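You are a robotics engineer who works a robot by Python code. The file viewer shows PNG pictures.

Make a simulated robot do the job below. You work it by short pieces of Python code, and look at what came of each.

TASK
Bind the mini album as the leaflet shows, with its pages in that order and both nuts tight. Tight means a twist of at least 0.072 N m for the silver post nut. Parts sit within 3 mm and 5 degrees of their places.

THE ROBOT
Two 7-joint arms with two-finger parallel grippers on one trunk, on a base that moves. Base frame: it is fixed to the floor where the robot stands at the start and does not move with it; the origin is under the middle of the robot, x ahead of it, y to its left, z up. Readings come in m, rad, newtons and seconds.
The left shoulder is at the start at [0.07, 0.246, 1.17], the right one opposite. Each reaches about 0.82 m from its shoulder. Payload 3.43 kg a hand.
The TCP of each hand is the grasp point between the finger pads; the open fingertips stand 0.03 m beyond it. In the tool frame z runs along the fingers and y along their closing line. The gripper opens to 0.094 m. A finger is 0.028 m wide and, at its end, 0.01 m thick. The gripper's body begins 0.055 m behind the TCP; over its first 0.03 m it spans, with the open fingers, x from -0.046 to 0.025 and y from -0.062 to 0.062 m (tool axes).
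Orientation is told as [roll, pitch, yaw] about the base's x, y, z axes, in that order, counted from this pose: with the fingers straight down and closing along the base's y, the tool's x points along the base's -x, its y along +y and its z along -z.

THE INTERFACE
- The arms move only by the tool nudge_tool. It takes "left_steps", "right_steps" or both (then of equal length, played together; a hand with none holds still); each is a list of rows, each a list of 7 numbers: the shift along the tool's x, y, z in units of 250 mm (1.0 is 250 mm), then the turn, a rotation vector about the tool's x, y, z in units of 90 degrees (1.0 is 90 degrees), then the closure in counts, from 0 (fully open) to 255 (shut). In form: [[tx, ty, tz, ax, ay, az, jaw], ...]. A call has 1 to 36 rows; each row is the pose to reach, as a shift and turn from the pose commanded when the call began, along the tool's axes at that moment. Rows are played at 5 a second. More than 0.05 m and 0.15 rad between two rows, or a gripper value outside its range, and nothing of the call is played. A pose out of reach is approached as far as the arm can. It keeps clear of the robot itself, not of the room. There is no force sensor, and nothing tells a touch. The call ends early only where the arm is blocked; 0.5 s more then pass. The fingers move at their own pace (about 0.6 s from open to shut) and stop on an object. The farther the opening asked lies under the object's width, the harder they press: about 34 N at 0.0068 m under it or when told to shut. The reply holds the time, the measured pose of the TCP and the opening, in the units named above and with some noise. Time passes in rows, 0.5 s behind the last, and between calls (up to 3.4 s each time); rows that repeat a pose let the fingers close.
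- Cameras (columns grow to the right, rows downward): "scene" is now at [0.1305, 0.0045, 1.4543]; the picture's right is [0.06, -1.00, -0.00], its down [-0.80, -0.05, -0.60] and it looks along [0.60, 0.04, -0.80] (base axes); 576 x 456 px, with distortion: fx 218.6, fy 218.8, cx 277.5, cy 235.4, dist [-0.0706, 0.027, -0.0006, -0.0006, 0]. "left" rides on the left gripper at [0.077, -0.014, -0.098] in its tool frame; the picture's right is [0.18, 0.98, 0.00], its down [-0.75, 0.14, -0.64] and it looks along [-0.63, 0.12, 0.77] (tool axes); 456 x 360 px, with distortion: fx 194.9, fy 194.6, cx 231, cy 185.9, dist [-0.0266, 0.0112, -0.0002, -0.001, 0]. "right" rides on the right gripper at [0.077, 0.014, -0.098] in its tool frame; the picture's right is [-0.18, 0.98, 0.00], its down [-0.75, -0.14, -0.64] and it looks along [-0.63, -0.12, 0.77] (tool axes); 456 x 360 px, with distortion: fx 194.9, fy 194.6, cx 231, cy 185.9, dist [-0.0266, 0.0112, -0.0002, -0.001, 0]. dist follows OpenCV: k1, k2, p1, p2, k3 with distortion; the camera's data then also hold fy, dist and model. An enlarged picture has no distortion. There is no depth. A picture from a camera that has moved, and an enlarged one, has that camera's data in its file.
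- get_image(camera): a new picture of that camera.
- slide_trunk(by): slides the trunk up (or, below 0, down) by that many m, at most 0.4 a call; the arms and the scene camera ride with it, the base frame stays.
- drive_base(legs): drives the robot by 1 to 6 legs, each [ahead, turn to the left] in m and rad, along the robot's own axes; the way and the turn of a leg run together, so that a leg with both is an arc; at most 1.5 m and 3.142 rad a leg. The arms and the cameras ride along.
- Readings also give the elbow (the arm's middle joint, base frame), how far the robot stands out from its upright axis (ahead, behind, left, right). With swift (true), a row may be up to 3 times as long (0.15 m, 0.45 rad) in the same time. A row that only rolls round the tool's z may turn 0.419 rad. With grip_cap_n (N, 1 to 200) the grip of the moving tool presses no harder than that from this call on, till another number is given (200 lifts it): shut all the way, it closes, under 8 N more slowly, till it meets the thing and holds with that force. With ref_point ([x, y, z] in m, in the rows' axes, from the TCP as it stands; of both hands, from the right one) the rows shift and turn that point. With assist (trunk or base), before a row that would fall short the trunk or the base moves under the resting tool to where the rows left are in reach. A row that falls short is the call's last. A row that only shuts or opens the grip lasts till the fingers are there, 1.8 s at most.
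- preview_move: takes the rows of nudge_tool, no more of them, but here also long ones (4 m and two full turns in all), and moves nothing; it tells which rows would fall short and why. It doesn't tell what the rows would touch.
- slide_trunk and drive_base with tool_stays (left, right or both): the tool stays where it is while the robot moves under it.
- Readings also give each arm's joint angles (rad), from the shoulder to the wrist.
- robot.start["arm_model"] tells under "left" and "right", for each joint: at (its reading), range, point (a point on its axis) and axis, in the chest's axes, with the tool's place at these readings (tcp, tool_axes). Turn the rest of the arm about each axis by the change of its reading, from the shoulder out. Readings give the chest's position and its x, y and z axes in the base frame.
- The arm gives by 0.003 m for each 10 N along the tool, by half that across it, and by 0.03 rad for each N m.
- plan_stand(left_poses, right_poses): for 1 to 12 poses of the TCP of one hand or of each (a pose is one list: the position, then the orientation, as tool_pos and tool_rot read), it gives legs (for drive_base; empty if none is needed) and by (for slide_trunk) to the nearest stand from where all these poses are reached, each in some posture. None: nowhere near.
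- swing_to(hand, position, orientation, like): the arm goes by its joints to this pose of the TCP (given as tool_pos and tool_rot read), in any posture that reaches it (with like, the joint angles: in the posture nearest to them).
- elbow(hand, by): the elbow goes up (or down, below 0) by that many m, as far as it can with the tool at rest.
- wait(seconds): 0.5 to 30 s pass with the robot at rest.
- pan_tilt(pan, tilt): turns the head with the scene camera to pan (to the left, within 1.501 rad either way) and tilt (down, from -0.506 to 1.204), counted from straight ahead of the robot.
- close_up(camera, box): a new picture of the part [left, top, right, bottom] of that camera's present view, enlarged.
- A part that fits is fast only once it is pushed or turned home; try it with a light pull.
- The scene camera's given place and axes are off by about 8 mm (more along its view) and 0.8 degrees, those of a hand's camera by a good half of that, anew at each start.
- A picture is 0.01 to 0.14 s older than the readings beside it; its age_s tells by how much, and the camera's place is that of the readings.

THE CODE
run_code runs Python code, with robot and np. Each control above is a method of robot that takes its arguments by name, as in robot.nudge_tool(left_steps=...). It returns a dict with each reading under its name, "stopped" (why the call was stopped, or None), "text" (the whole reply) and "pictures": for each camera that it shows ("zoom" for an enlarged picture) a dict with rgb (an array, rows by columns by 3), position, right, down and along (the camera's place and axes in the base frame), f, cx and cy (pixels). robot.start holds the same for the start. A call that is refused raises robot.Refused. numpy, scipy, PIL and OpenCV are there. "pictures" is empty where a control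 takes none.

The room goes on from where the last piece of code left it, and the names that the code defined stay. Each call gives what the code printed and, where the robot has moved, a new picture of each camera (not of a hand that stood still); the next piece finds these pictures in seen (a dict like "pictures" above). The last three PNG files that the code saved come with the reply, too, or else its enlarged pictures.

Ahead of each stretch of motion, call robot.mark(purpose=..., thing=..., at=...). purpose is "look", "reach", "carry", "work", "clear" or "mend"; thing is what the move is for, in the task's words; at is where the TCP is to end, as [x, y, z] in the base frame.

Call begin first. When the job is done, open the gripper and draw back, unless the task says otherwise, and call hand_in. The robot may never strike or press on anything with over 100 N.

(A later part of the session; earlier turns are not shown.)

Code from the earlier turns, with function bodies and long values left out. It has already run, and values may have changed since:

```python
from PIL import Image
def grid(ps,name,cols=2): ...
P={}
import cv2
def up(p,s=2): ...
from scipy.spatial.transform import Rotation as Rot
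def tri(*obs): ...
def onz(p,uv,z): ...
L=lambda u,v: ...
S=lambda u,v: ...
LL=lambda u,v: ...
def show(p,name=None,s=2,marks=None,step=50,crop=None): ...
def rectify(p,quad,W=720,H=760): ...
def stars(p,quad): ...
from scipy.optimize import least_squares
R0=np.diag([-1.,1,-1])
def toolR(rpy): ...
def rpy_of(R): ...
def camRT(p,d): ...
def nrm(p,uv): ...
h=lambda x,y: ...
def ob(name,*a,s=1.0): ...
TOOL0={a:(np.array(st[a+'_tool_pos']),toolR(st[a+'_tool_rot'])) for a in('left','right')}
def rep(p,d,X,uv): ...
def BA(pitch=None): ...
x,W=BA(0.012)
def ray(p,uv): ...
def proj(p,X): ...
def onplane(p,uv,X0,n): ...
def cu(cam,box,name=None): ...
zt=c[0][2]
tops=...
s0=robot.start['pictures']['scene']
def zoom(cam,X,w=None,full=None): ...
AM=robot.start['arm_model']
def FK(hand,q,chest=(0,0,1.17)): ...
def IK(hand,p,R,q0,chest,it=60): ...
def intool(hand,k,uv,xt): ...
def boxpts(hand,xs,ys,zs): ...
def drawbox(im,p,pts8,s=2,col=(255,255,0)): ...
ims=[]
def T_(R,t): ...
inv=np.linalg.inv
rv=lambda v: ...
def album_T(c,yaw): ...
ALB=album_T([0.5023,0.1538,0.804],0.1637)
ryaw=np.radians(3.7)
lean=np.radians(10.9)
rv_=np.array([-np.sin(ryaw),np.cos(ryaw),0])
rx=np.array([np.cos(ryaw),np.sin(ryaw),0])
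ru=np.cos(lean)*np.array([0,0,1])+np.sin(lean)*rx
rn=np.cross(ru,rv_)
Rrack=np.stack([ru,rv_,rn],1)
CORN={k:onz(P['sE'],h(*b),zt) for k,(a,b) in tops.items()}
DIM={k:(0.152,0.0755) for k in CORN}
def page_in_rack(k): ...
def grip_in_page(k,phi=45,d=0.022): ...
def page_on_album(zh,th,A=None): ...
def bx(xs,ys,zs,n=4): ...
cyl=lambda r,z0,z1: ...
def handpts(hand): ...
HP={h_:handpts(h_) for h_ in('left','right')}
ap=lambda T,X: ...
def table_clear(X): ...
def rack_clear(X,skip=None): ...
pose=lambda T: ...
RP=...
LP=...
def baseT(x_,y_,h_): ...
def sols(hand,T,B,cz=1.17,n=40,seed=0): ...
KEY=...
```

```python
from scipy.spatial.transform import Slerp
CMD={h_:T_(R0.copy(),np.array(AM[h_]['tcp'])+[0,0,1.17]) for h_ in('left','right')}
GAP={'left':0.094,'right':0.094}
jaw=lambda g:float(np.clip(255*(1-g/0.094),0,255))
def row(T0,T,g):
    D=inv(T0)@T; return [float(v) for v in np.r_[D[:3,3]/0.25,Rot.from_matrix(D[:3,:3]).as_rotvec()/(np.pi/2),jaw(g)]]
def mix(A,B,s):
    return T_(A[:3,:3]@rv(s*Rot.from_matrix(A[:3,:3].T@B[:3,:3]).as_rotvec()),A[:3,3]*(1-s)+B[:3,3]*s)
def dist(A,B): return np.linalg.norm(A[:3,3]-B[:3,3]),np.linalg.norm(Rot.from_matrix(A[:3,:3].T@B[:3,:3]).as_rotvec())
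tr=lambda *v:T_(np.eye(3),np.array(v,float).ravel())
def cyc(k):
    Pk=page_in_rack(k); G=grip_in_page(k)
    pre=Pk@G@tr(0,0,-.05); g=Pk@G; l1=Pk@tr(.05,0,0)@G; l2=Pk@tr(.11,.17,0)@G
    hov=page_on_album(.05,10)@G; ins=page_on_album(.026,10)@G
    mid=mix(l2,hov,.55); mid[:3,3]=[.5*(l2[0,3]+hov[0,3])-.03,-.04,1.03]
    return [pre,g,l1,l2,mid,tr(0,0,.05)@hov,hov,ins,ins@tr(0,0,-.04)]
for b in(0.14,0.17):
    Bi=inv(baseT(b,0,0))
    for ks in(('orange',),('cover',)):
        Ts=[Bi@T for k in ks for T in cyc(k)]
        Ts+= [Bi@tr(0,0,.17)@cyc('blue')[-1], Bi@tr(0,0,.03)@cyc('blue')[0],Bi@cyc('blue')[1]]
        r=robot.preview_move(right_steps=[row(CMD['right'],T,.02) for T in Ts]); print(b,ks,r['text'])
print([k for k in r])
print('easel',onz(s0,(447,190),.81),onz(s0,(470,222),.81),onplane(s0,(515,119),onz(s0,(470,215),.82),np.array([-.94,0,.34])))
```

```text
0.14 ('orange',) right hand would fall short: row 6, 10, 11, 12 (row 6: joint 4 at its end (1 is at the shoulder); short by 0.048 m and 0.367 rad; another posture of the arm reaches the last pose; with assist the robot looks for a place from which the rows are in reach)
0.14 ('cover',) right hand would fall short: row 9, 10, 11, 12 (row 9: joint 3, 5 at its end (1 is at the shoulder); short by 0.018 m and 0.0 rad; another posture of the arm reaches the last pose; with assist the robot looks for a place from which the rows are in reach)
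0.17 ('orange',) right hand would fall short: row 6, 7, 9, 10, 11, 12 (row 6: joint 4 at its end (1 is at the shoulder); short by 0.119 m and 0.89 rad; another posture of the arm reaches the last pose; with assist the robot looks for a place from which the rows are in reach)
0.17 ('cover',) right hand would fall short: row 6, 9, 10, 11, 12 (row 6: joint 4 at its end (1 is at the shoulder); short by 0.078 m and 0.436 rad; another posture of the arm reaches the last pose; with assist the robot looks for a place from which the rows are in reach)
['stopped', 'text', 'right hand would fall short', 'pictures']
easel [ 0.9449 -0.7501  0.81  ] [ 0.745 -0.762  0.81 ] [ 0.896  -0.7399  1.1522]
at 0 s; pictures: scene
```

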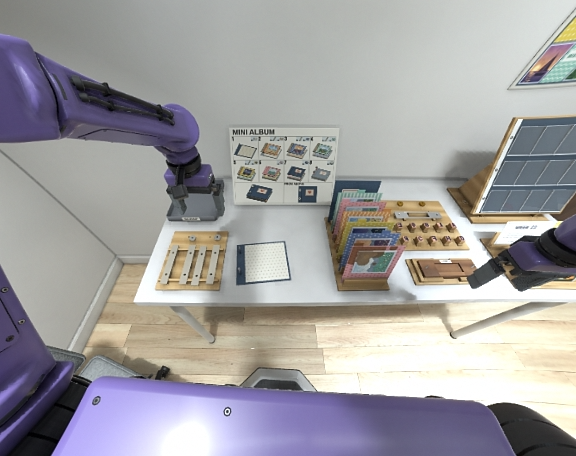

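```python
INRACK=set(CORN)
def boxdist(X,Ti,lo,hi):
    Y=ap(Ti,X); q=np.maximum(lo-Y,Y-hi); return np.linalg.norm(np.maximum(q,0),axis=1)+np.minimum(q.max(1),0)
def obstacles(skip=None):
    O=[]
    for k in INRACK:
        if k==skip: continue
        O.append((inv(page_in_rack(k)),np.array([-.025,-DIM[k][1]-.002,-.002]),np.array([DIM[k][0]+(.012 if k!='cover' else 0),DIM[k][1]+.002,.005]),.03))
    Tt=T_(rv([0,0,ryaw]),[0.378,-0.05,0.8])
    O.append((inv(Tt),np.array([0,-1.2,-.04]),np.array([.7,.52,0]),.03))
    O.append((inv(T_(rv([0,0,ryaw]),[0.4187,-0.1724,0.8])),np.array([0,-.17,-.02]),np.array([.32,0,.043]),.012))
    O.append((inv(ALB),np.array([-.013,-.08,-.02]),np.array([.013,.08,.038]),.012))
    O.append((inv(T_(rv([0,0,ryaw])@rv([0,.45,0]),[.775,0.03,.8])),np.array([0,-.22,0]),np.array([.1,.22,.34]),.04))
    return O
HPs=np.vstack([bx((-.03,.028),(-.05,.05),(-.11,-.055),3),bx((-.046,-.046),(-.035,.035),(-.11,-.07),2),cyl(.043,-.11,-.15)[::3],cyl(.06,-.16,-.25)[::2],bx((.05,.105),(-.008,.036),(-.135,-.085),2),bx((-.014,.014),(-.022,.022),(-.04,.03),3)])
def pagepts(k,G):
    lu,lv=DIM[k]; return ap(inv(G),np.array([[a,b,0] for a in np.linspace(-.013,lu+.012,6) for b in np.linspace(-lv,lv,6)]))
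def optpath(A,B,pts,O,SH,N=12,init=None,ymax=0.21,dmin=0.315):
    Ts0=init or [mix(A,B,s) for s in np.linspace(0,1,N+2)[1:-1]]; N=len(Ts0)
    mk=lambda T,d:T_(rv(d[3:])@T[:3,:3],T[:3,3]+d[:3])
    def cost1(T):
        X=ap(T,pts); r=[np.sqrt(np.sum(np.clip(m-boxdist(X,Ti,lo,hi),0,None)**2)+1e-12)*3 for Ti,lo,hi,m in O]
        w=np.linalg.norm(ap(T,[0,0,-.19])[0]-SH)
        return r+[6*max(0,dmin-w),6*max(0,w-.6),3*max(0,X[:,1].max()-ymax)]
    ref=np.array([[0,0,.03],[0,0,-.19],[.08,0,-.05],[-.08,0,-.05],[0,.08,-.05],[0,-.08,-.05]])
    def f(x_):
        Ts=[mk(T,d) for T,d in zip(Ts0,x_.reshape(-1,6))]
        Xs=np.array([ap(T,ref) for T in [A]+Ts+[B]])
        return np.r_[np.diff(Xs,axis=0).ravel()*.25,np.diff(Xs,2,axis=0).ravel()*.7,np.ravel([cost1(T) for T in Ts])]
    s=least_squares(f,np.zeros(6*N),diff_step=None,x_scale=np.tile([.02]*3+[.1]*3,N),max_nfev=25)
    return [mk(T,d) for T,d in zip(Ts0,s.x.reshape(-1,6))]
def report(Ts,pts,O,SH):
    for T in Ts:
        X=ap(T,pts); d=[boxdist(X,Ti,lo,hi).min() for Ti,lo,hi,m in O]
        print(T[:3,3].round(3),'w %.3f'%np.linalg.norm(ap(T,[0,0,-.19])[0]-SH),'pages %.3f'%min(d[:-4]),np.round(d[-4:],3),'ymax %.3f'%X[:,1].max())
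def seed(ws,N):
    L_=np.r_[0,np.cumsum([dist(a,b)[0]+.15*dist(a,b)[1] for a,b in zip(ws,ws[1:])])]; out=[]
    for s in np.linspace(0,L_[-1],N+2)[1:-1]:
        i=np.searchsorted(L_,s)-1; out.append(mix(ws[i],ws[i+1],(s-L_[i])/(L_[i+1]-L_[i])))
    return out
def carry_path(k,SH,Pk=None,G=None,hov=None,N=10):
    Pk=page_in_rack(k) if Pk is None else Pk; G=grip_in_page(k) if G is None else G
    l1=Pk@tr(.05,0,0)@G; l2=Pk@tr(.11,.19,0)@G; hov=page_on_album(.056,10)@G if hov is None else hov
    mid=mix(l2,hov,.7); mid[:3,3]=[.53,.03,.99]
    pts=np.vstack([HPs,pagepts(k,G)]); O=obstacles(k)
    Ts=optpath(l1,hov,pts,O,SH,init=seed([l1,l2,mid,hov],N))
    return [l1]+Ts+[hov],pts,O
import time; t0=time.time()
SH=np.array([.23,-.246,1.245])
Ts,pts_,O=carry_path('orange',SH); print(time.time()-t0); report(Ts,pts_,O,SH)
Tc,ptc,Oc=carry_path('cover',SH); report(Tc,ptc,Oc,SH)
for b,dz in((.16,.075),(.15,.05)):
  Bi=inv(tr(b,0,dz))
  for k,TT in(('orange',Ts),('cover',Tc)):
    c_=cyc(k); seq=c_[:2]+TT+[c_[7]]+TT[::-1][:-1]+[cyc('blue')[0]]
    print(b,dz,k,len(seq),robot.preview_move(right_steps=[row(CMD['right'],Bi@T,.02) for T in seq])['text'])
```

```text
13.589226245880127
[ 0.621 -0.327  1.034] w 0.482 pages 0.016 [0.066 0.023 0.322 0.219] ymax -0.170
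[ 0.613 -0.27   1.047] w 0.450 pages 0.028 [0.08  0.037 0.258 0.226] ymax -0.104
[ 0.607 -0.215  1.053] w 0.420 pages 0.030 [0.087 0.044 0.202 0.222] ymax -0.043
[ 0.599 -0.163  1.055] w 0.395 pages 0.031 [0.091 0.055 0.153 0.221] ymax 0.012
[ 0.59  -0.115  1.05 ] w 0.373 pages 0.035 [0.092 0.097 0.107 0.217] ymax 0.062
[ 0.58  -0.07   1.039] w 0.354 pages 0.028 [0.088 0.148 0.067 0.207] ymax 0.108
[ 0.569 -0.032  1.02 ] w 0.336 pages 0.040 [0.079 0.163 0.041 0.188] ymax 0.150
[ 0.555 -0.003  0.996] w 0.321 pages 0.047 [0.067 0.16  0.026 0.166] ymax 0.181
[0.537 0.013 0.969] w 0.314 pages 0.028 [0.057 0.146 0.015 0.148] ymax 0.194
[0.512 0.013 0.944] w 0.315 pages 0.028 [0.054 0.113 0.012 0.146] ymax 0.192
[0.481 0.003 0.916] w 0.331 pages 0.037 [0.054 0.069 0.012 0.167] ymax 0.188
[ 0.448 -0.013  0.887] w 0.360 pages 0.051 [0.041 0.04  0.016 0.194] ymax 0.179
[ 0.753 -0.322  1.048] w 0.598 pages 0.039 [0.067 0.024 0.339 0.101] ymax -0.158
[ 0.743 -0.263  1.048] w 0.539 pages 0.037 [0.068 0.025 0.291 0.068] ymax -0.087
[ 0.73  -0.209  1.048] w 0.483 pages 0.029 [0.07  0.027 0.264 0.045] ymax -0.028
[ 0.709 -0.159  1.046] w 0.435 pages 0.029 [0.073 0.061 0.237 0.04 ] ymax 0.020
[ 0.685 -0.115  1.039] w 0.393 pages 0.029 [0.074 0.12  0.195 0.04 ] ymax 0.058
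[ 0.659 -0.078  1.027] w 0.360 pages 0.029 [0.071 0.164 0.146 0.04 ] ymax 0.088
[ 0.633 -0.047  1.01 ] w 0.336 pages 0.041 [0.064 0.159 0.098 0.04 ] ymax 0.111
[ 0.606 -0.025  0.99 ] w 0.321 pages 0.041 [0.055 0.149 0.056 0.042] ymax 0.126
[ 0.574 -0.012  0.967] w 0.314 pages 0.028 [0.05  0.142 0.023 0.053] ymax 0.138
[ 0.536 -0.009  0.944] w 0.315 pages 0.028 [0.053 0.11  0.012 0.082] ymax 0.152
[ 0.492 -0.016  0.917] w 0.327 pages 0.037 [0.054 0.07  0.013 0.13 ] ymax 0.167
[ 0.446 -0.027  0.89 ] w 0.354 pages 0.041 [0.044 0.037 0.016 0.191] ymax 0.179
0.16 0.075 orange 27 right hand would fall short: row 11, 19 (row 11: joint 5, 7 at its end (1 is at the shoulder); short by 0.009 m and 0.07 rad; another posture of the arm reaches the last pose; with assist the robot looks for a place from which the rows are in reach)
0.16 0.075 cover 27 right hand would fall short: row 9, 10, 11, 12, 19, 20, 21, 22, 23 (row 9: joint 5, 7 at its end (1 is at the shoulder); short by 0.028 m and 0.14 rad; another posture of the arm reaches the last pose; with assist the robot looks for a place from which the rows are in reach)
0.15 0.05 orange 27 right hand would fall short: row 11, 12, 19, 20 (row 11: joint 5, 7 at its end (1 is at the shoulder); short by 0.018 m and 0.14 rad; another posture of the arm reaches the last pose; with assist the robot looks for a place from which the rows are in reach)
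0.15 0.05 cover 27 right hand would fall short: row 9, 10, 11, 12, 13, 18, 19, 20, 21, 22, 23 (row 9: joint 5, 7 at its end (1 is at the shoulder); short by 0.03 m and 0.14 rad; another posture of the arm reaches the last pose; with assist the robot looks for a place from which the rows are in reach)
at 0 s; pictures: scene
```

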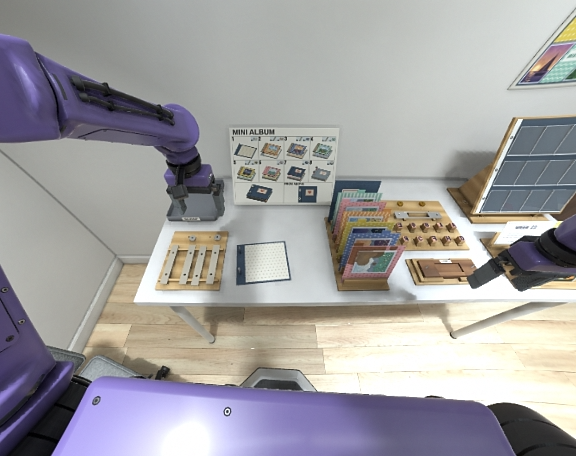

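```python
def track(hand,Ts,q0,B,cz,sub=4,k=0.0):
    q=np.array(q0,float); rg=np.array(AM[hand]['range']); out=[]; mid=rg.mean(1); hw=(rg[:,1]-rg[:,0])/2
    for a,b in zip([Ts[0]]+Ts,Ts):
        for s in np.linspace(0,1,sub+1)[1:]:
            Tl=inv(B)@mix(a,b,s)
            qq=q-k*((q-mid)/hw)**3
            q,e=IK(hand,Tl[:3,3],Tl[:3,:3],qq,(0,0,cz))
        out.append((q,e,ap(B,FK(hand,q,(0,0,cz))[2][3])[0]))
    return out
B=baseT(.16,0,0)
for q0 in([1.8,1.5,1.2,1.8,1.7,1.72,1.24],[1.8,1.5,1.2,1.8,-.3,-1.73,-.83]):
  for k,TT in(('orange',Ts),('cover',Tc)):
    c_=cyc(k); print(k)
    for q,e,el in track('right',c_[:2]+TT+[c_[7]],q0,B,1.245,k=.03): print(q.round(2),'%.4f'%e,el.round(2))
```

```text
orange
[1.71 1.3  1.14 1.48 1.92 1.72 1.04] 0.0000 [ 0.33 -0.52  1.25]
[1.63 1.28 1.13 1.57 1.98 1.54 1.12] 0.0000 [ 0.34 -0.52  1.24]
[1.72 1.3  1.17 1.58 1.94 1.65 1.17] 0.0000 [ 0.34 -0.52  1.25]
[1.71 1.3  1.2  1.73 2.04 1.49 1.35] 0.0000 [ 0.33 -0.52  1.25]
[1.69 1.29 1.23 1.87 2.1  1.27 1.58] 0.0000 [ 0.34 -0.52  1.25]
[1.68 1.23 1.23 1.98 2.13 1.08 1.87] 0.0000 [ 0.35 -0.51  1.25]
[1.68 1.16 1.21 2.06 2.11 0.87 2.23] 0.0000 [ 0.37 -0.5   1.25]
[1.7  1.07 1.15 2.14 2.03 0.62 2.68] 0.0000 [ 0.39 -0.49  1.25]
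[1.97 0.84 0.77 2.21 2.3  0.12 2.98] 0.0001 [ 0.43 -0.45  1.31]
[ 1.92  0.68  0.71  2.26  2.75 -0.31  2.98] 0.0001 [ 0.46 -0.41  1.31]
[ 1.64  0.7   0.84  2.29  2.84 -0.65  2.98] 0.0288 [ 0.47 -0.42  1.24]
[ 1.12  0.83  1.12  2.29  2.76 -0.79  2.98] 0.0001 [ 0.42 -0.44  1.14]
[ 0.37  0.92  1.66  2.23  2.3  -0.54  2.98] 0.0001 [ 0.31 -0.46  1.06]
[ 0.15  0.93  1.74  2.12  1.57 -0.54  2.98] 0.2136 [ 0.26 -0.46  1.05]
[ 0.3   0.89  1.55  2.01  1.57 -0.66  2.98] 0.2521 [ 0.29 -0.45  1.05]
cover
[1.57 0.71 1.15 0.61 1.96 2.07 0.69] 0.0000 [ 0.47 -0.42  1.23]
[1.52 0.77 1.21 0.81 2.01 1.85 0.86] 0.0000 [ 0.46 -0.43  1.22]
[1.61 0.76 1.2  0.8  1.97 1.95 0.87] 0.0000 [ 0.46 -0.43  1.24]
[1.59 0.97 1.33 1.26 2.12 1.42 1.46] 0.0000 [ 0.42 -0.47  1.24]
[1.57 1.07 1.35 1.58 2.17 1.   1.94] 0.0000 [ 0.39 -0.49  1.24]
[1.61 1.09 1.29 1.8  2.1  0.67 2.45] 0.0000 [ 0.39 -0.49  1.24]
[1.96 0.97 0.84 1.98 2.15 0.26 2.98] 0.0001 [ 0.41 -0.47  1.3 ]
[ 2.16  0.72  0.57  2.12  2.75 -0.18  2.98] 0.0000 [ 0.43 -0.42  1.35]
[ 2.09  0.61  0.6   2.22  2.84 -0.53  2.98] 0.0886 [ 0.46 -0.4   1.35]
[ 1.8   0.69  0.79  2.3   2.84 -0.86  2.98] 0.1377 [ 0.47 -0.41  1.28]
[ 0.9   0.87  1.5   2.32  2.84 -0.98  2.6 ] 0.1203 [ 0.39 -0.45  1.11]
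[ 0.72  0.88  1.48  2.29  2.81 -0.93  2.9 ] 0.0000 [ 0.37 -0.45  1.09]
[ 0.17  0.92  1.86  2.24  2.29 -0.57  2.98] 0.0001 [ 0.27 -0.46  1.05]
[-0.6   0.63  2.55  2.14  2.38  0.23  2.16] 0.0087 [ 0.11 -0.4   1.03]
[-0.57  0.59  2.55  2.03  2.49  0.31  2.  ] 0.0003 [ 0.12 -0.39  1.02]
orange
[ 1.71  1.3   1.14  1.48 -0.17 -1.71 -1.05] 0.0000 [ 0.33 -0.52  1.25]
[ 1.65  1.28  1.11  1.57 -0.25 -1.54 -1.12] 0.0000 [ 0.34 -0.52  1.24]
[ 1.75  1.29  1.14  1.58 -0.21 -1.65 -0.99] 0.0000 [ 0.34 -0.52  1.25]
[ 1.75  1.3   1.15  1.73 -0.23 -1.48 -0.94] 0.0000 [ 0.33 -0.52  1.25]
[ 1.76  1.28  1.15  1.87 -0.31 -1.26 -0.88] 0.0000 [ 0.34 -0.52  1.25]
[ 1.77  1.22  1.14  1.98 -0.41 -1.05 -0.73] 0.0000 [ 0.35 -0.51  1.26]
[ 1.79  1.14  1.09  2.06 -0.52 -0.83 -0.51] 0.0000 [ 0.37 -0.5   1.26]
[ 1.84  1.03  0.99  2.14 -0.68 -0.55 -0.25] 0.0000 [ 0.4  -0.48  1.28]
[ 1.95  0.85  0.79  2.21 -0.87 -0.14 -0.01] 0.0000 [ 0.43 -0.45  1.3 ]
[ 2.03  0.58  0.6   2.26 -0.81  0.39 -0.  ] 0.0000 [ 0.47 -0.39  1.33]
[ 1.86  0.48  0.62  2.29 -0.76  0.78 -0.11] 0.0000 [ 0.49 -0.37  1.3 ]
[ 1.61  0.51  0.66  2.29 -0.95  1.1  -0.17] 0.0000 [ 0.49 -0.37  1.23]
[ 1.37  0.57  0.65  2.23 -1.29  1.24 -0.07] 0.0000 [ 0.47 -0.39  1.17]
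[ 1.18  0.6   0.63  2.12 -1.64  1.36  0.12] 0.0000 [ 0.45 -0.39  1.13]
[ 1.11  0.55  0.63  2.   -1.68  1.38  0.16] 0.0000 [ 0.45 -0.38  1.11]
cover
[ 1.56  0.72  1.2   0.61  0.18 -2.08 -1.04] 0.0000 [ 0.47 -0.42  1.23]
[ 1.54  0.76  1.17  0.81  0.07 -1.85 -1.12] 0.0000 [ 0.46 -0.43  1.23]
[ 1.63  0.76  1.17  0.8   0.12 -1.94 -1.01] 0.0000 [ 0.46 -0.43  1.25]
[ 1.72  0.94  1.13  1.26 -0.09 -1.38 -0.94] 0.0000 [ 0.42 -0.46  1.26]
[ 1.78  1.03  1.07  1.58 -0.27 -0.93 -0.8 ] 0.0000 [ 0.4  -0.48  1.27]
[ 1.88  1.03  0.95  1.8  -0.44 -0.57 -0.56] 0.0000 [ 0.4  -0.48  1.28]
[ 2.05  0.92  0.73  1.98 -0.58 -0.2  -0.29] 0.0000 [ 0.41 -0.46  1.31]
[ 2.17  0.71  0.56  2.12 -0.53  0.19 -0.19] 0.0000 [ 0.43 -0.42  1.35]
[ 2.13  0.56  0.55  2.21 -0.44  0.54 -0.21] 0.0000 [ 0.46 -0.39  1.36]
[ 2.    0.48  0.61  2.27 -0.45  0.87 -0.24] 0.0000 [ 0.48 -0.37  1.33]
[ 1.81  0.46  0.66  2.29 -0.61  1.17 -0.25] 0.0000 [ 0.5  -0.36  1.29]
[ 1.59  0.48  0.65  2.29 -0.93  1.39 -0.19] 0.0000 [ 0.5  -0.36  1.23]
[ 1.42  0.52  0.59  2.24 -1.29  1.44 -0.06] 0.0000 [ 0.48 -0.38  1.18]
[ 1.27  0.54  0.51  2.14 -1.66  1.48  0.13] 0.0000 [ 0.47 -0.38  1.15]
[ 1.19  0.51  0.52  2.03 -1.7   1.49  0.17] 0.0000 [ 0.46 -0.37  1.13]
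at 0 s; pictures: none, as the robot has not moved
```

```python
LOG=[]
def keep(r):
    global last
    last=r; LOG.append({k:v for k,v in r.items() if k!='pictures'})
    for k,p in r['pictures'].items(): p['cam']=k
    return r
def meas(hand,r=None):
    r=r or last; return T_(toolR(r[hand+'_tool_rot']),r[hand+'_tool_pos'])
g=page_in_rack('orange')@grip_in_page('orange')
robot.mark(purpose='reach',thing='orange page',at=[float(v) for v in g[:3,3]])
r=keep(robot.slide_trunk(by=0.075)); print(r['text'])
V1={}
f=robot.get_image(camera='scene')['pictures']['scene']
V1['s']=zoom('scene',ap(ALB,[.075,0,0])[0],66); V1['l']=zoom('left',ap(ALB,[.075,0,0])[0],150)
r=keep(robot.drive_base(legs=[[0.16,0.0]])); print(r['text'])
grid([V1['s'],V1['l']],'a.png')
```

```text
time_s: 1.6
left_tool_pos: [0.514, 0.2278, 1.1448]
left_tool_rot: [0.001, -0.002, -0.002]
left_finger_gap: 0.0939
left_joint angles: [2.709, 0.044, 0.086, 1.721, 0.229, -1.168, 0.428]
left_elbow: [0.2193, 0.2567, 1.4931]
right_tool_pos: [0.3542, -0.4787, 1.1187]
right_tool_rot: [0.002, 0.001, -0.001]
right_finger_gap: 0.0936
right_joint angles: [2.255, 1.829, 1.183, 2.065, 0.627, 2.429, 2.477]
right_elbow: [0.0396, -0.5333, 1.2033]
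trunk travel left (down, up): [-0.825, 0.015]
robot x, y, heading: [0.0004, -0.0017, 0.002]
stands out: [0.568, 0.272, 0.309, 0.595]
chest position: [0.0005, -0.0004, 1.2413]
chest axes: [[1.0, 0.0, -0.0004], [0.0, 1.0, 0.0002], [0.0004, -0.0002, 1.0]]
head pan, tilt: [0.059, 0.925]
time_s: 3.2
left_tool_pos: [0.6696, 0.2234, 1.1486]
left_tool_rot: [0.0, -0.004, -0.004]
left_finger_gap: 0.0939
left_joint angles: [2.712, 0.044, 0.087, 1.721, 0.229, -1.169, 0.431]
left_elbow: [0.3755, 0.2552, 1.492]
right_tool_pos: [0.5068, -0.4794, 1.1205]
right_tool_rot: [0.002, -0.002, -0.004]
right_finger_gap: 0.0936
right_joint angles: [2.253, 1.831, 1.187, 2.065, 0.625, 2.433, 2.473]
right_elbow: [0.1968, -0.5338, 1.2037]
trunk travel left (down, up): [-0.822, 0.018]
robot x, y, heading: [0.1594, -0.0043, -0.001]
stands out: [0.564, 0.272, 0.309, 0.595]
chest position: [0.1536, -0.0001, 1.2423]
chest axes: [[1.0, -0.0037, 0.0028], [0.0037, 1.0, 0.0002], [-0.0028, -0.0002, 1.0]]
head pan, tilt: [0.059, 0.925]
at 3 s; pictures: scene, right, left, a.png
```

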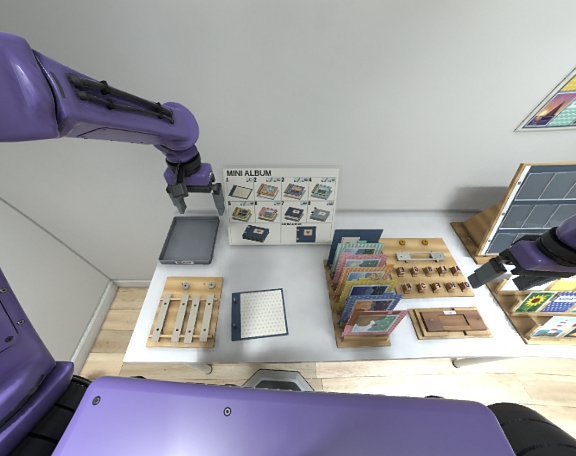

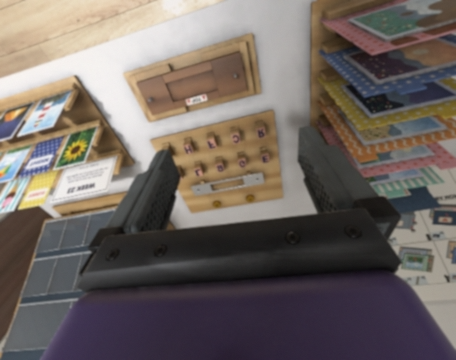

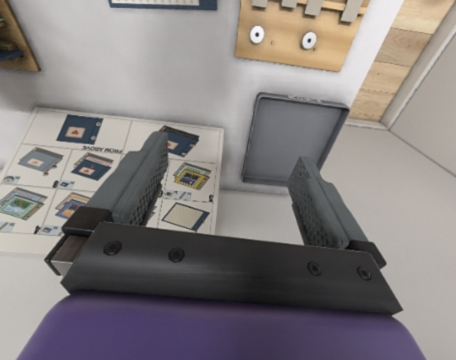

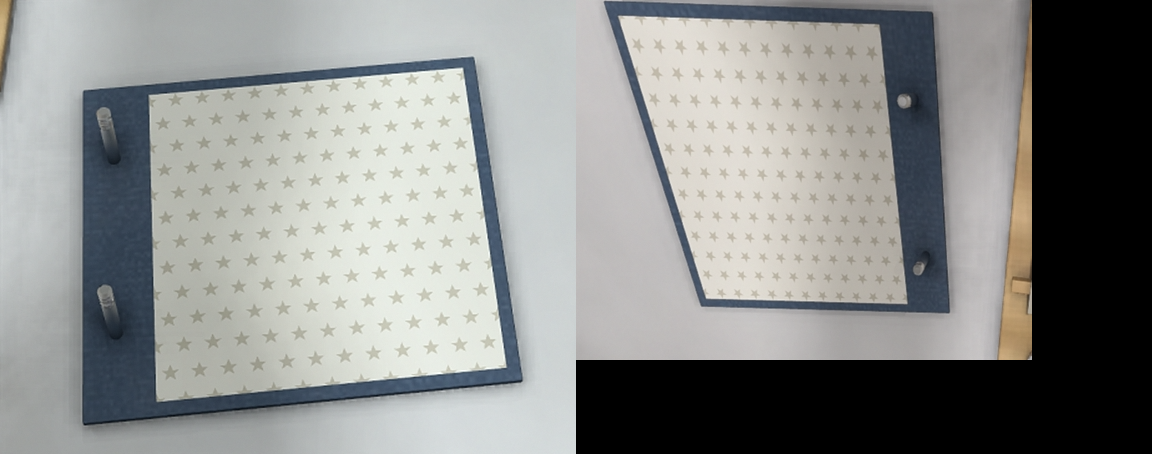

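```python
for k in V1: V1[k]['t']=1
V2={}
V2['s']=zoom('scene',ap(ALB,[.075,0,0])[0],70)
V2['sB']=zoom('scene',[.51,.315,.82],90)
V2['sR']=cu('scene',[318,222,418,301]); V2['sR2']=cu('scene',[318,275,418,354])
V2['lN']=zoom('left',[.59,.30,.82],120)
V2['rR']=cu('right',[305,0,456,119]); V2['rR2']=cu('right',[305,90,456,209])
for k in V2: V2[k]['t']=2
print(V2['s']['position'],V2['s']['along'],V2['s']['right'], seen['scene']['position'],seen['scene']['along'])
show(V2['sR'],'a.png',marks=proj(V2['sR'],np.array(list(CORN.values()))))
show(V2['sR2'],'b.png',marks=proj(V2['sR2'],np.array([W[n] for n in('rackNL','rackNR','spot','po3')]+list(CORN.values()))))
grid([show(V2['sB'],s=1,marks=proj(V2['sB'],np.array([W[n] for n in W if n[0] in 'sn' and n!='spot']))),show(V2['lN'],s=1,marks=proj(V2['lN'],np.array([W['nut1'],W['nut2']]))),show(V2['rR'],s=1,marks=proj(V2['rR'],np.array(list(CORN.values())))),show(V2['rR2'],s=1,marks=proj(V2['rR2'],np.array(list(CORN.values()))))],'c.png')
```

```text
[0.2841 0.0038 1.5271] [ 0.6033  0.0335 -0.7968] [ 0.0554 -0.9985  0.    ] [0.2841 0.0038 1.5271] [ 0.6033  0.0335 -0.7968]
at 3 s; pictures: a.png, b.png, c.png
```

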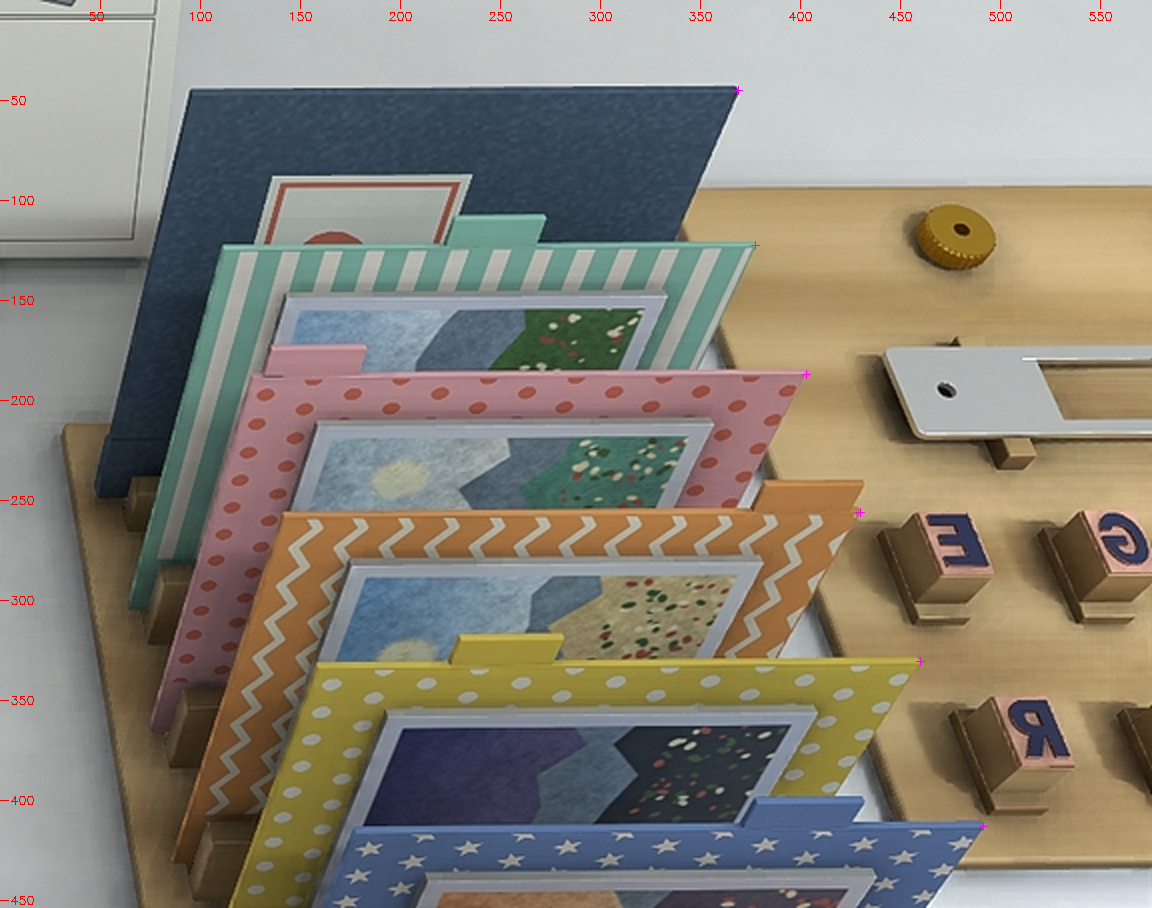

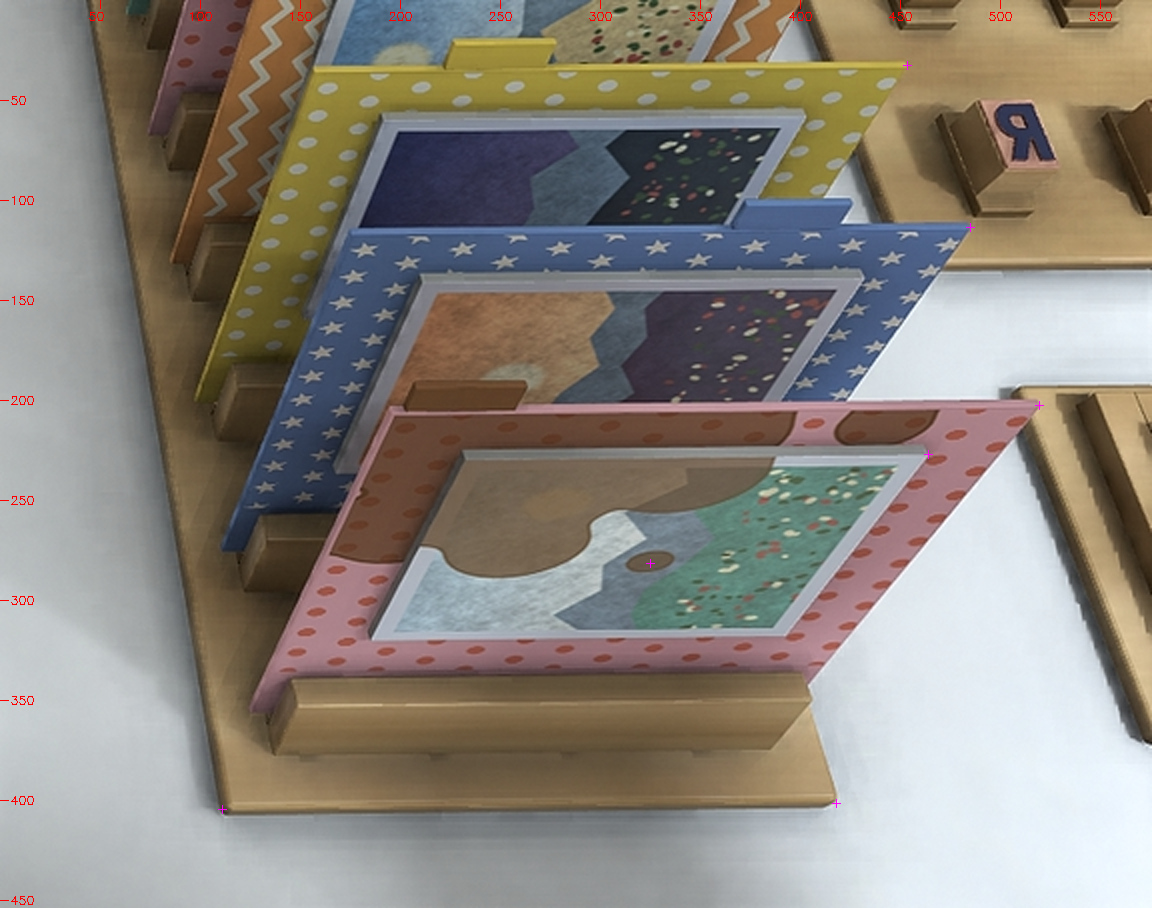

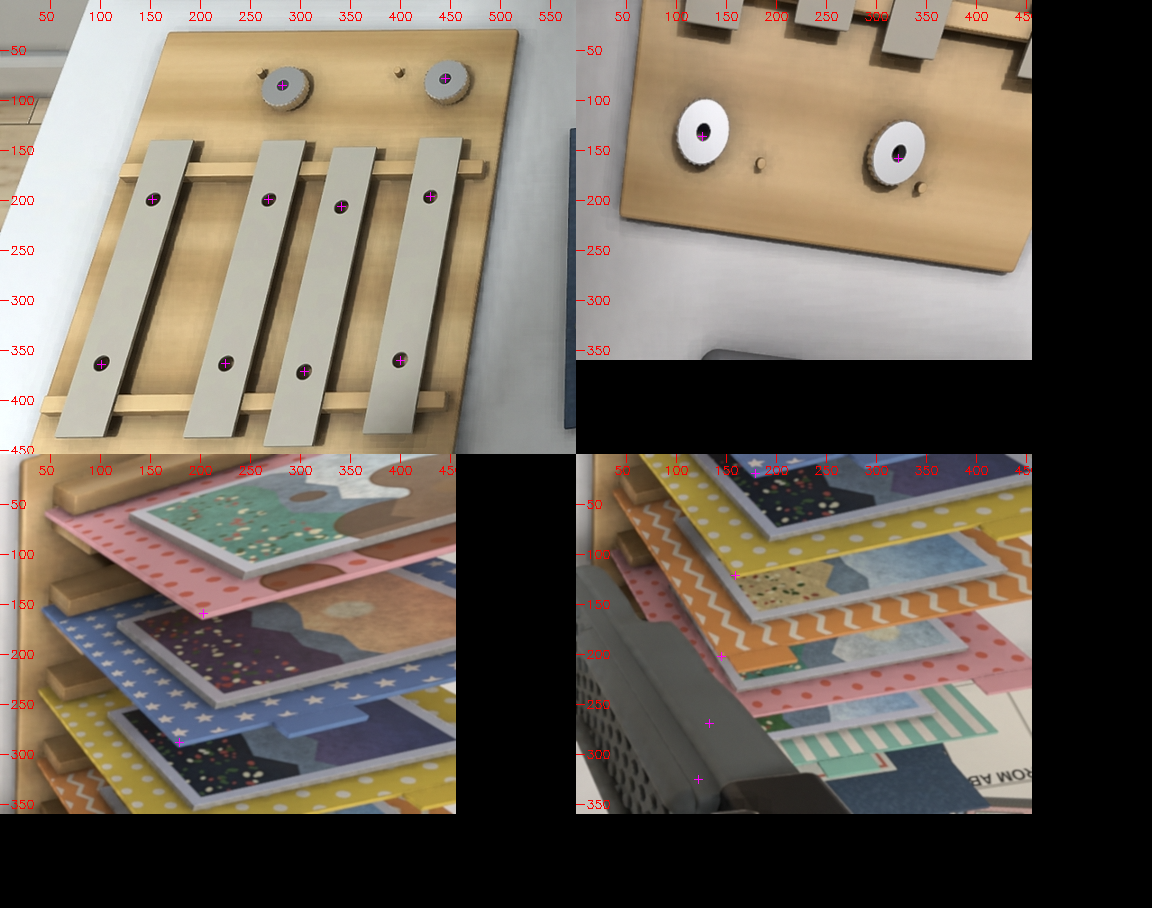

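```python
BASE=baseT(0.1536,-0.0005,-0.0037); CZ=1.2423
SH=ap(BASE,[.07,-.246,CZ])[0]
g=page_in_rack('orange')@grip_in_page('orange'); pre=g@tr(0,0,-.09)
Tl=inv(BASE)@pre
qg,e=IK('right',Tl[:3,3],Tl[:3,:3],[1.75,1.3,1.1,1.48,-.17,-1.71,-1.05],(0,0,CZ)); print(qg,e,pre[:3,3])
q0=np.array(last['right_joint angles']); O=obstacles()
for s in np.linspace(0,1,11):
    t,R,pp_,_=FK('right',q0+(qg-q0)*s,(0,0,CZ)); T=BASE@T_(R,t); X=ap(T,HPs)
    line=meas('right')[:3,3]*(1-s)+pre[:3,3]*s
    print(round(s,1),T[:3,3].round(3),T[:3,2].round(2),'off %.2f'%np.linalg.norm(T[:3,3]-line),np.round([boxdist(X,Ti,lo,hi).min() for Ti,lo,hi,m in O],2).min(),X.min(0).round(2),X.max(0).round(2))
```

```text
[ 1.7843  1.2637  1.1133  1.3644 -0.074  -1.8638 -1.0068] 2.547215029184846e-05 [ 0.6281 -0.39    1.0474]
0.0 [ 0.505 -0.48   1.12 ] [-0.  0. -1.] off 0.00 0.16 [ 0.4  -0.54  1.09] [ 0.57 -0.42  1.37]
0.1 [ 0.572 -0.541  1.125] [ 0.26 -0.28 -0.93] off 0.09 0.22 [ 0.43 -0.58  1.09] [ 0.61 -0.41  1.38]
0.2 [ 0.639 -0.581  1.152] [ 0.51 -0.45 -0.73] off 0.17 0.25 [ 0.46 -0.63  1.11] [ 0.68 -0.42  1.37]
0.3 [ 0.7   -0.592  1.191] [ 0.74 -0.48 -0.47] off 0.23 0.28 [ 0.47 -0.65  1.15] [ 0.74 -0.42  1.36]
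0.4 [ 0.749 -0.571  1.226] [ 0.91 -0.34 -0.22] off 0.27 0.27 [ 0.5  -0.6   1.19] [ 0.79 -0.43  1.36]
0.5 [ 0.781 -0.525  1.245] [ 1.   -0.07 -0.06] off 0.28 0.26 [ 0.53 -0.58  1.19] [ 0.81 -0.45  1.36]
0.6 [ 0.791 -0.465  1.239] [ 0.96  0.26 -0.01] off 0.27 0.24 [ 0.53 -0.59  1.18] [ 0.83 -0.39  1.32]
0.7 [ 0.776 -0.408  1.208] [ 0.81  0.58 -0.1 ] off 0.23 0.2 [ 0.54 -0.6   1.16] [ 0.81 -0.37  1.29]
0.8 [ 0.739 -0.37   1.157] [ 0.54  0.79 -0.29] off 0.17 0.13 [ 0.56 -0.6   1.11] [ 0.77 -0.33  1.29]
0.9 [ 0.686 -0.363  1.099] [ 0.19  0.84 -0.51] off 0.09 0.08 [ 0.57 -0.6   1.06] [ 0.73 -0.32  1.28]
1.0 [ 0.628 -0.39   1.047] [-0.18  0.7  -0.69] off 0.00 0.05 [ 0.59 -0.61  1.01] [ 0.73 -0.36  1.26]
at 3 s; pictures: none, as the robot has not moved
```

```python
robot.mark(purpose='reach',thing='orange page',at=[float(v) for v in g[:3,3]])
try:
    r=keep(robot.swing_to(hand='right',position=pose(pre)[:3],orientation=pose(pre)[3:],like=[float(v) for v in qg])); print(r['text'])
except robot.Refused as e: print('refused',e)
```

```text
time_s: 8.8
left_tool_pos: [0.6717, 0.2245, 1.1466]
left_tool_rot: [-0.001, -0.001, -0.004]
left_finger_gap: 0.0939
left_joint angles: [2.712, 0.044, 0.087, 1.721, 0.229, -1.169, 0.429]
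left_elbow: [0.3755, 0.2552, 1.492]
right_tool_pos: [0.629, -0.3907, 1.0468]
right_tool_rot: [0.268, -0.771, 1.445]
right_finger_gap: 0.0936
right_joint angles: [1.833, 1.271, 1.052, 1.381, -0.065, -1.848, -1.021]
right_elbow: [0.3334, -0.5157, 1.2566]
trunk travel left (down, up): [-0.822, 0.018]
robot x, y, heading: [0.1595, -0.0043, -0.001]
stands out: [0.568, 0.272, 0.309, 0.589]
chest position: [0.1587, -0.0013, 1.2423]
chest axes: [[1.0, -0.0035, -0.0001], [0.0035, 1.0, 0.0002], [0.0001, -0.0002, 1.0]]
head pan, tilt: [0.059, 0.925]
at 9 s; pictures: scene, right, left
```

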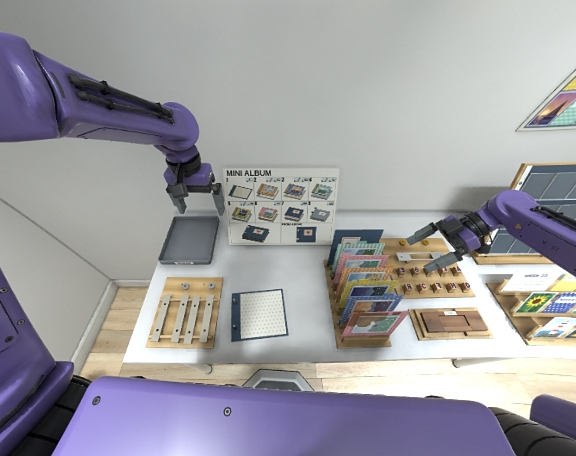

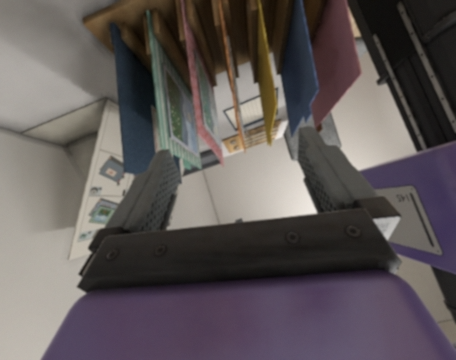

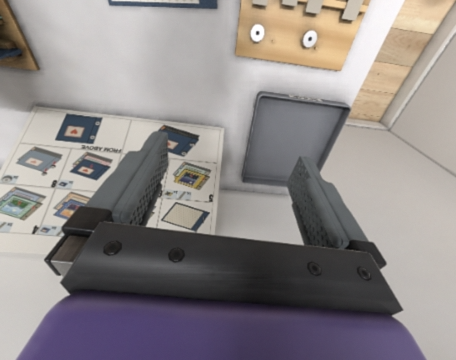

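```python
BASE=baseT(0.1587,-0.0013,-0.0035); SH=ap(BASE,[.07,-.246,CZ])[0]
CMD['right']=pre.copy(); CMD['left']=T_(toolR([0,0,-.0035]),[0.672,0.224,1.1464])
print(rpy_of(pre[:3,:3]))
p=cu('right',[130,0,350,174]); V3={'r':p}
def outline(k,Pk=None):
    lu,lv=DIM[k]; return ap(page_in_rack(k) if Pk is None else Pk,[[lu,-lv,0],[lu,lv,0],[-.012,lv,0],[-.012,-lv,0]])
show(p,'a.png',s=3,marks=proj(p,np.vstack([outline(k) for k in CORN])))
c_=cyc('orange'); seq=c_[1:2]+Ts+[c_[7]]
print(robot.preview_move(right_steps=[row(CMD['right'],T,.02) for T in seq])['text'])
c_=cyc('cover'); seq=c_[:2]+Tc+[c_[7]]
print(robot.preview_move(right_steps=[row(CMD['right'],T,.02) for T in seq])['text'])
```

```text
[ 0.2659 -0.7675  1.4485]
every row is in reach
every row is in reach
at 9 s; pictures: scene, a.png
```

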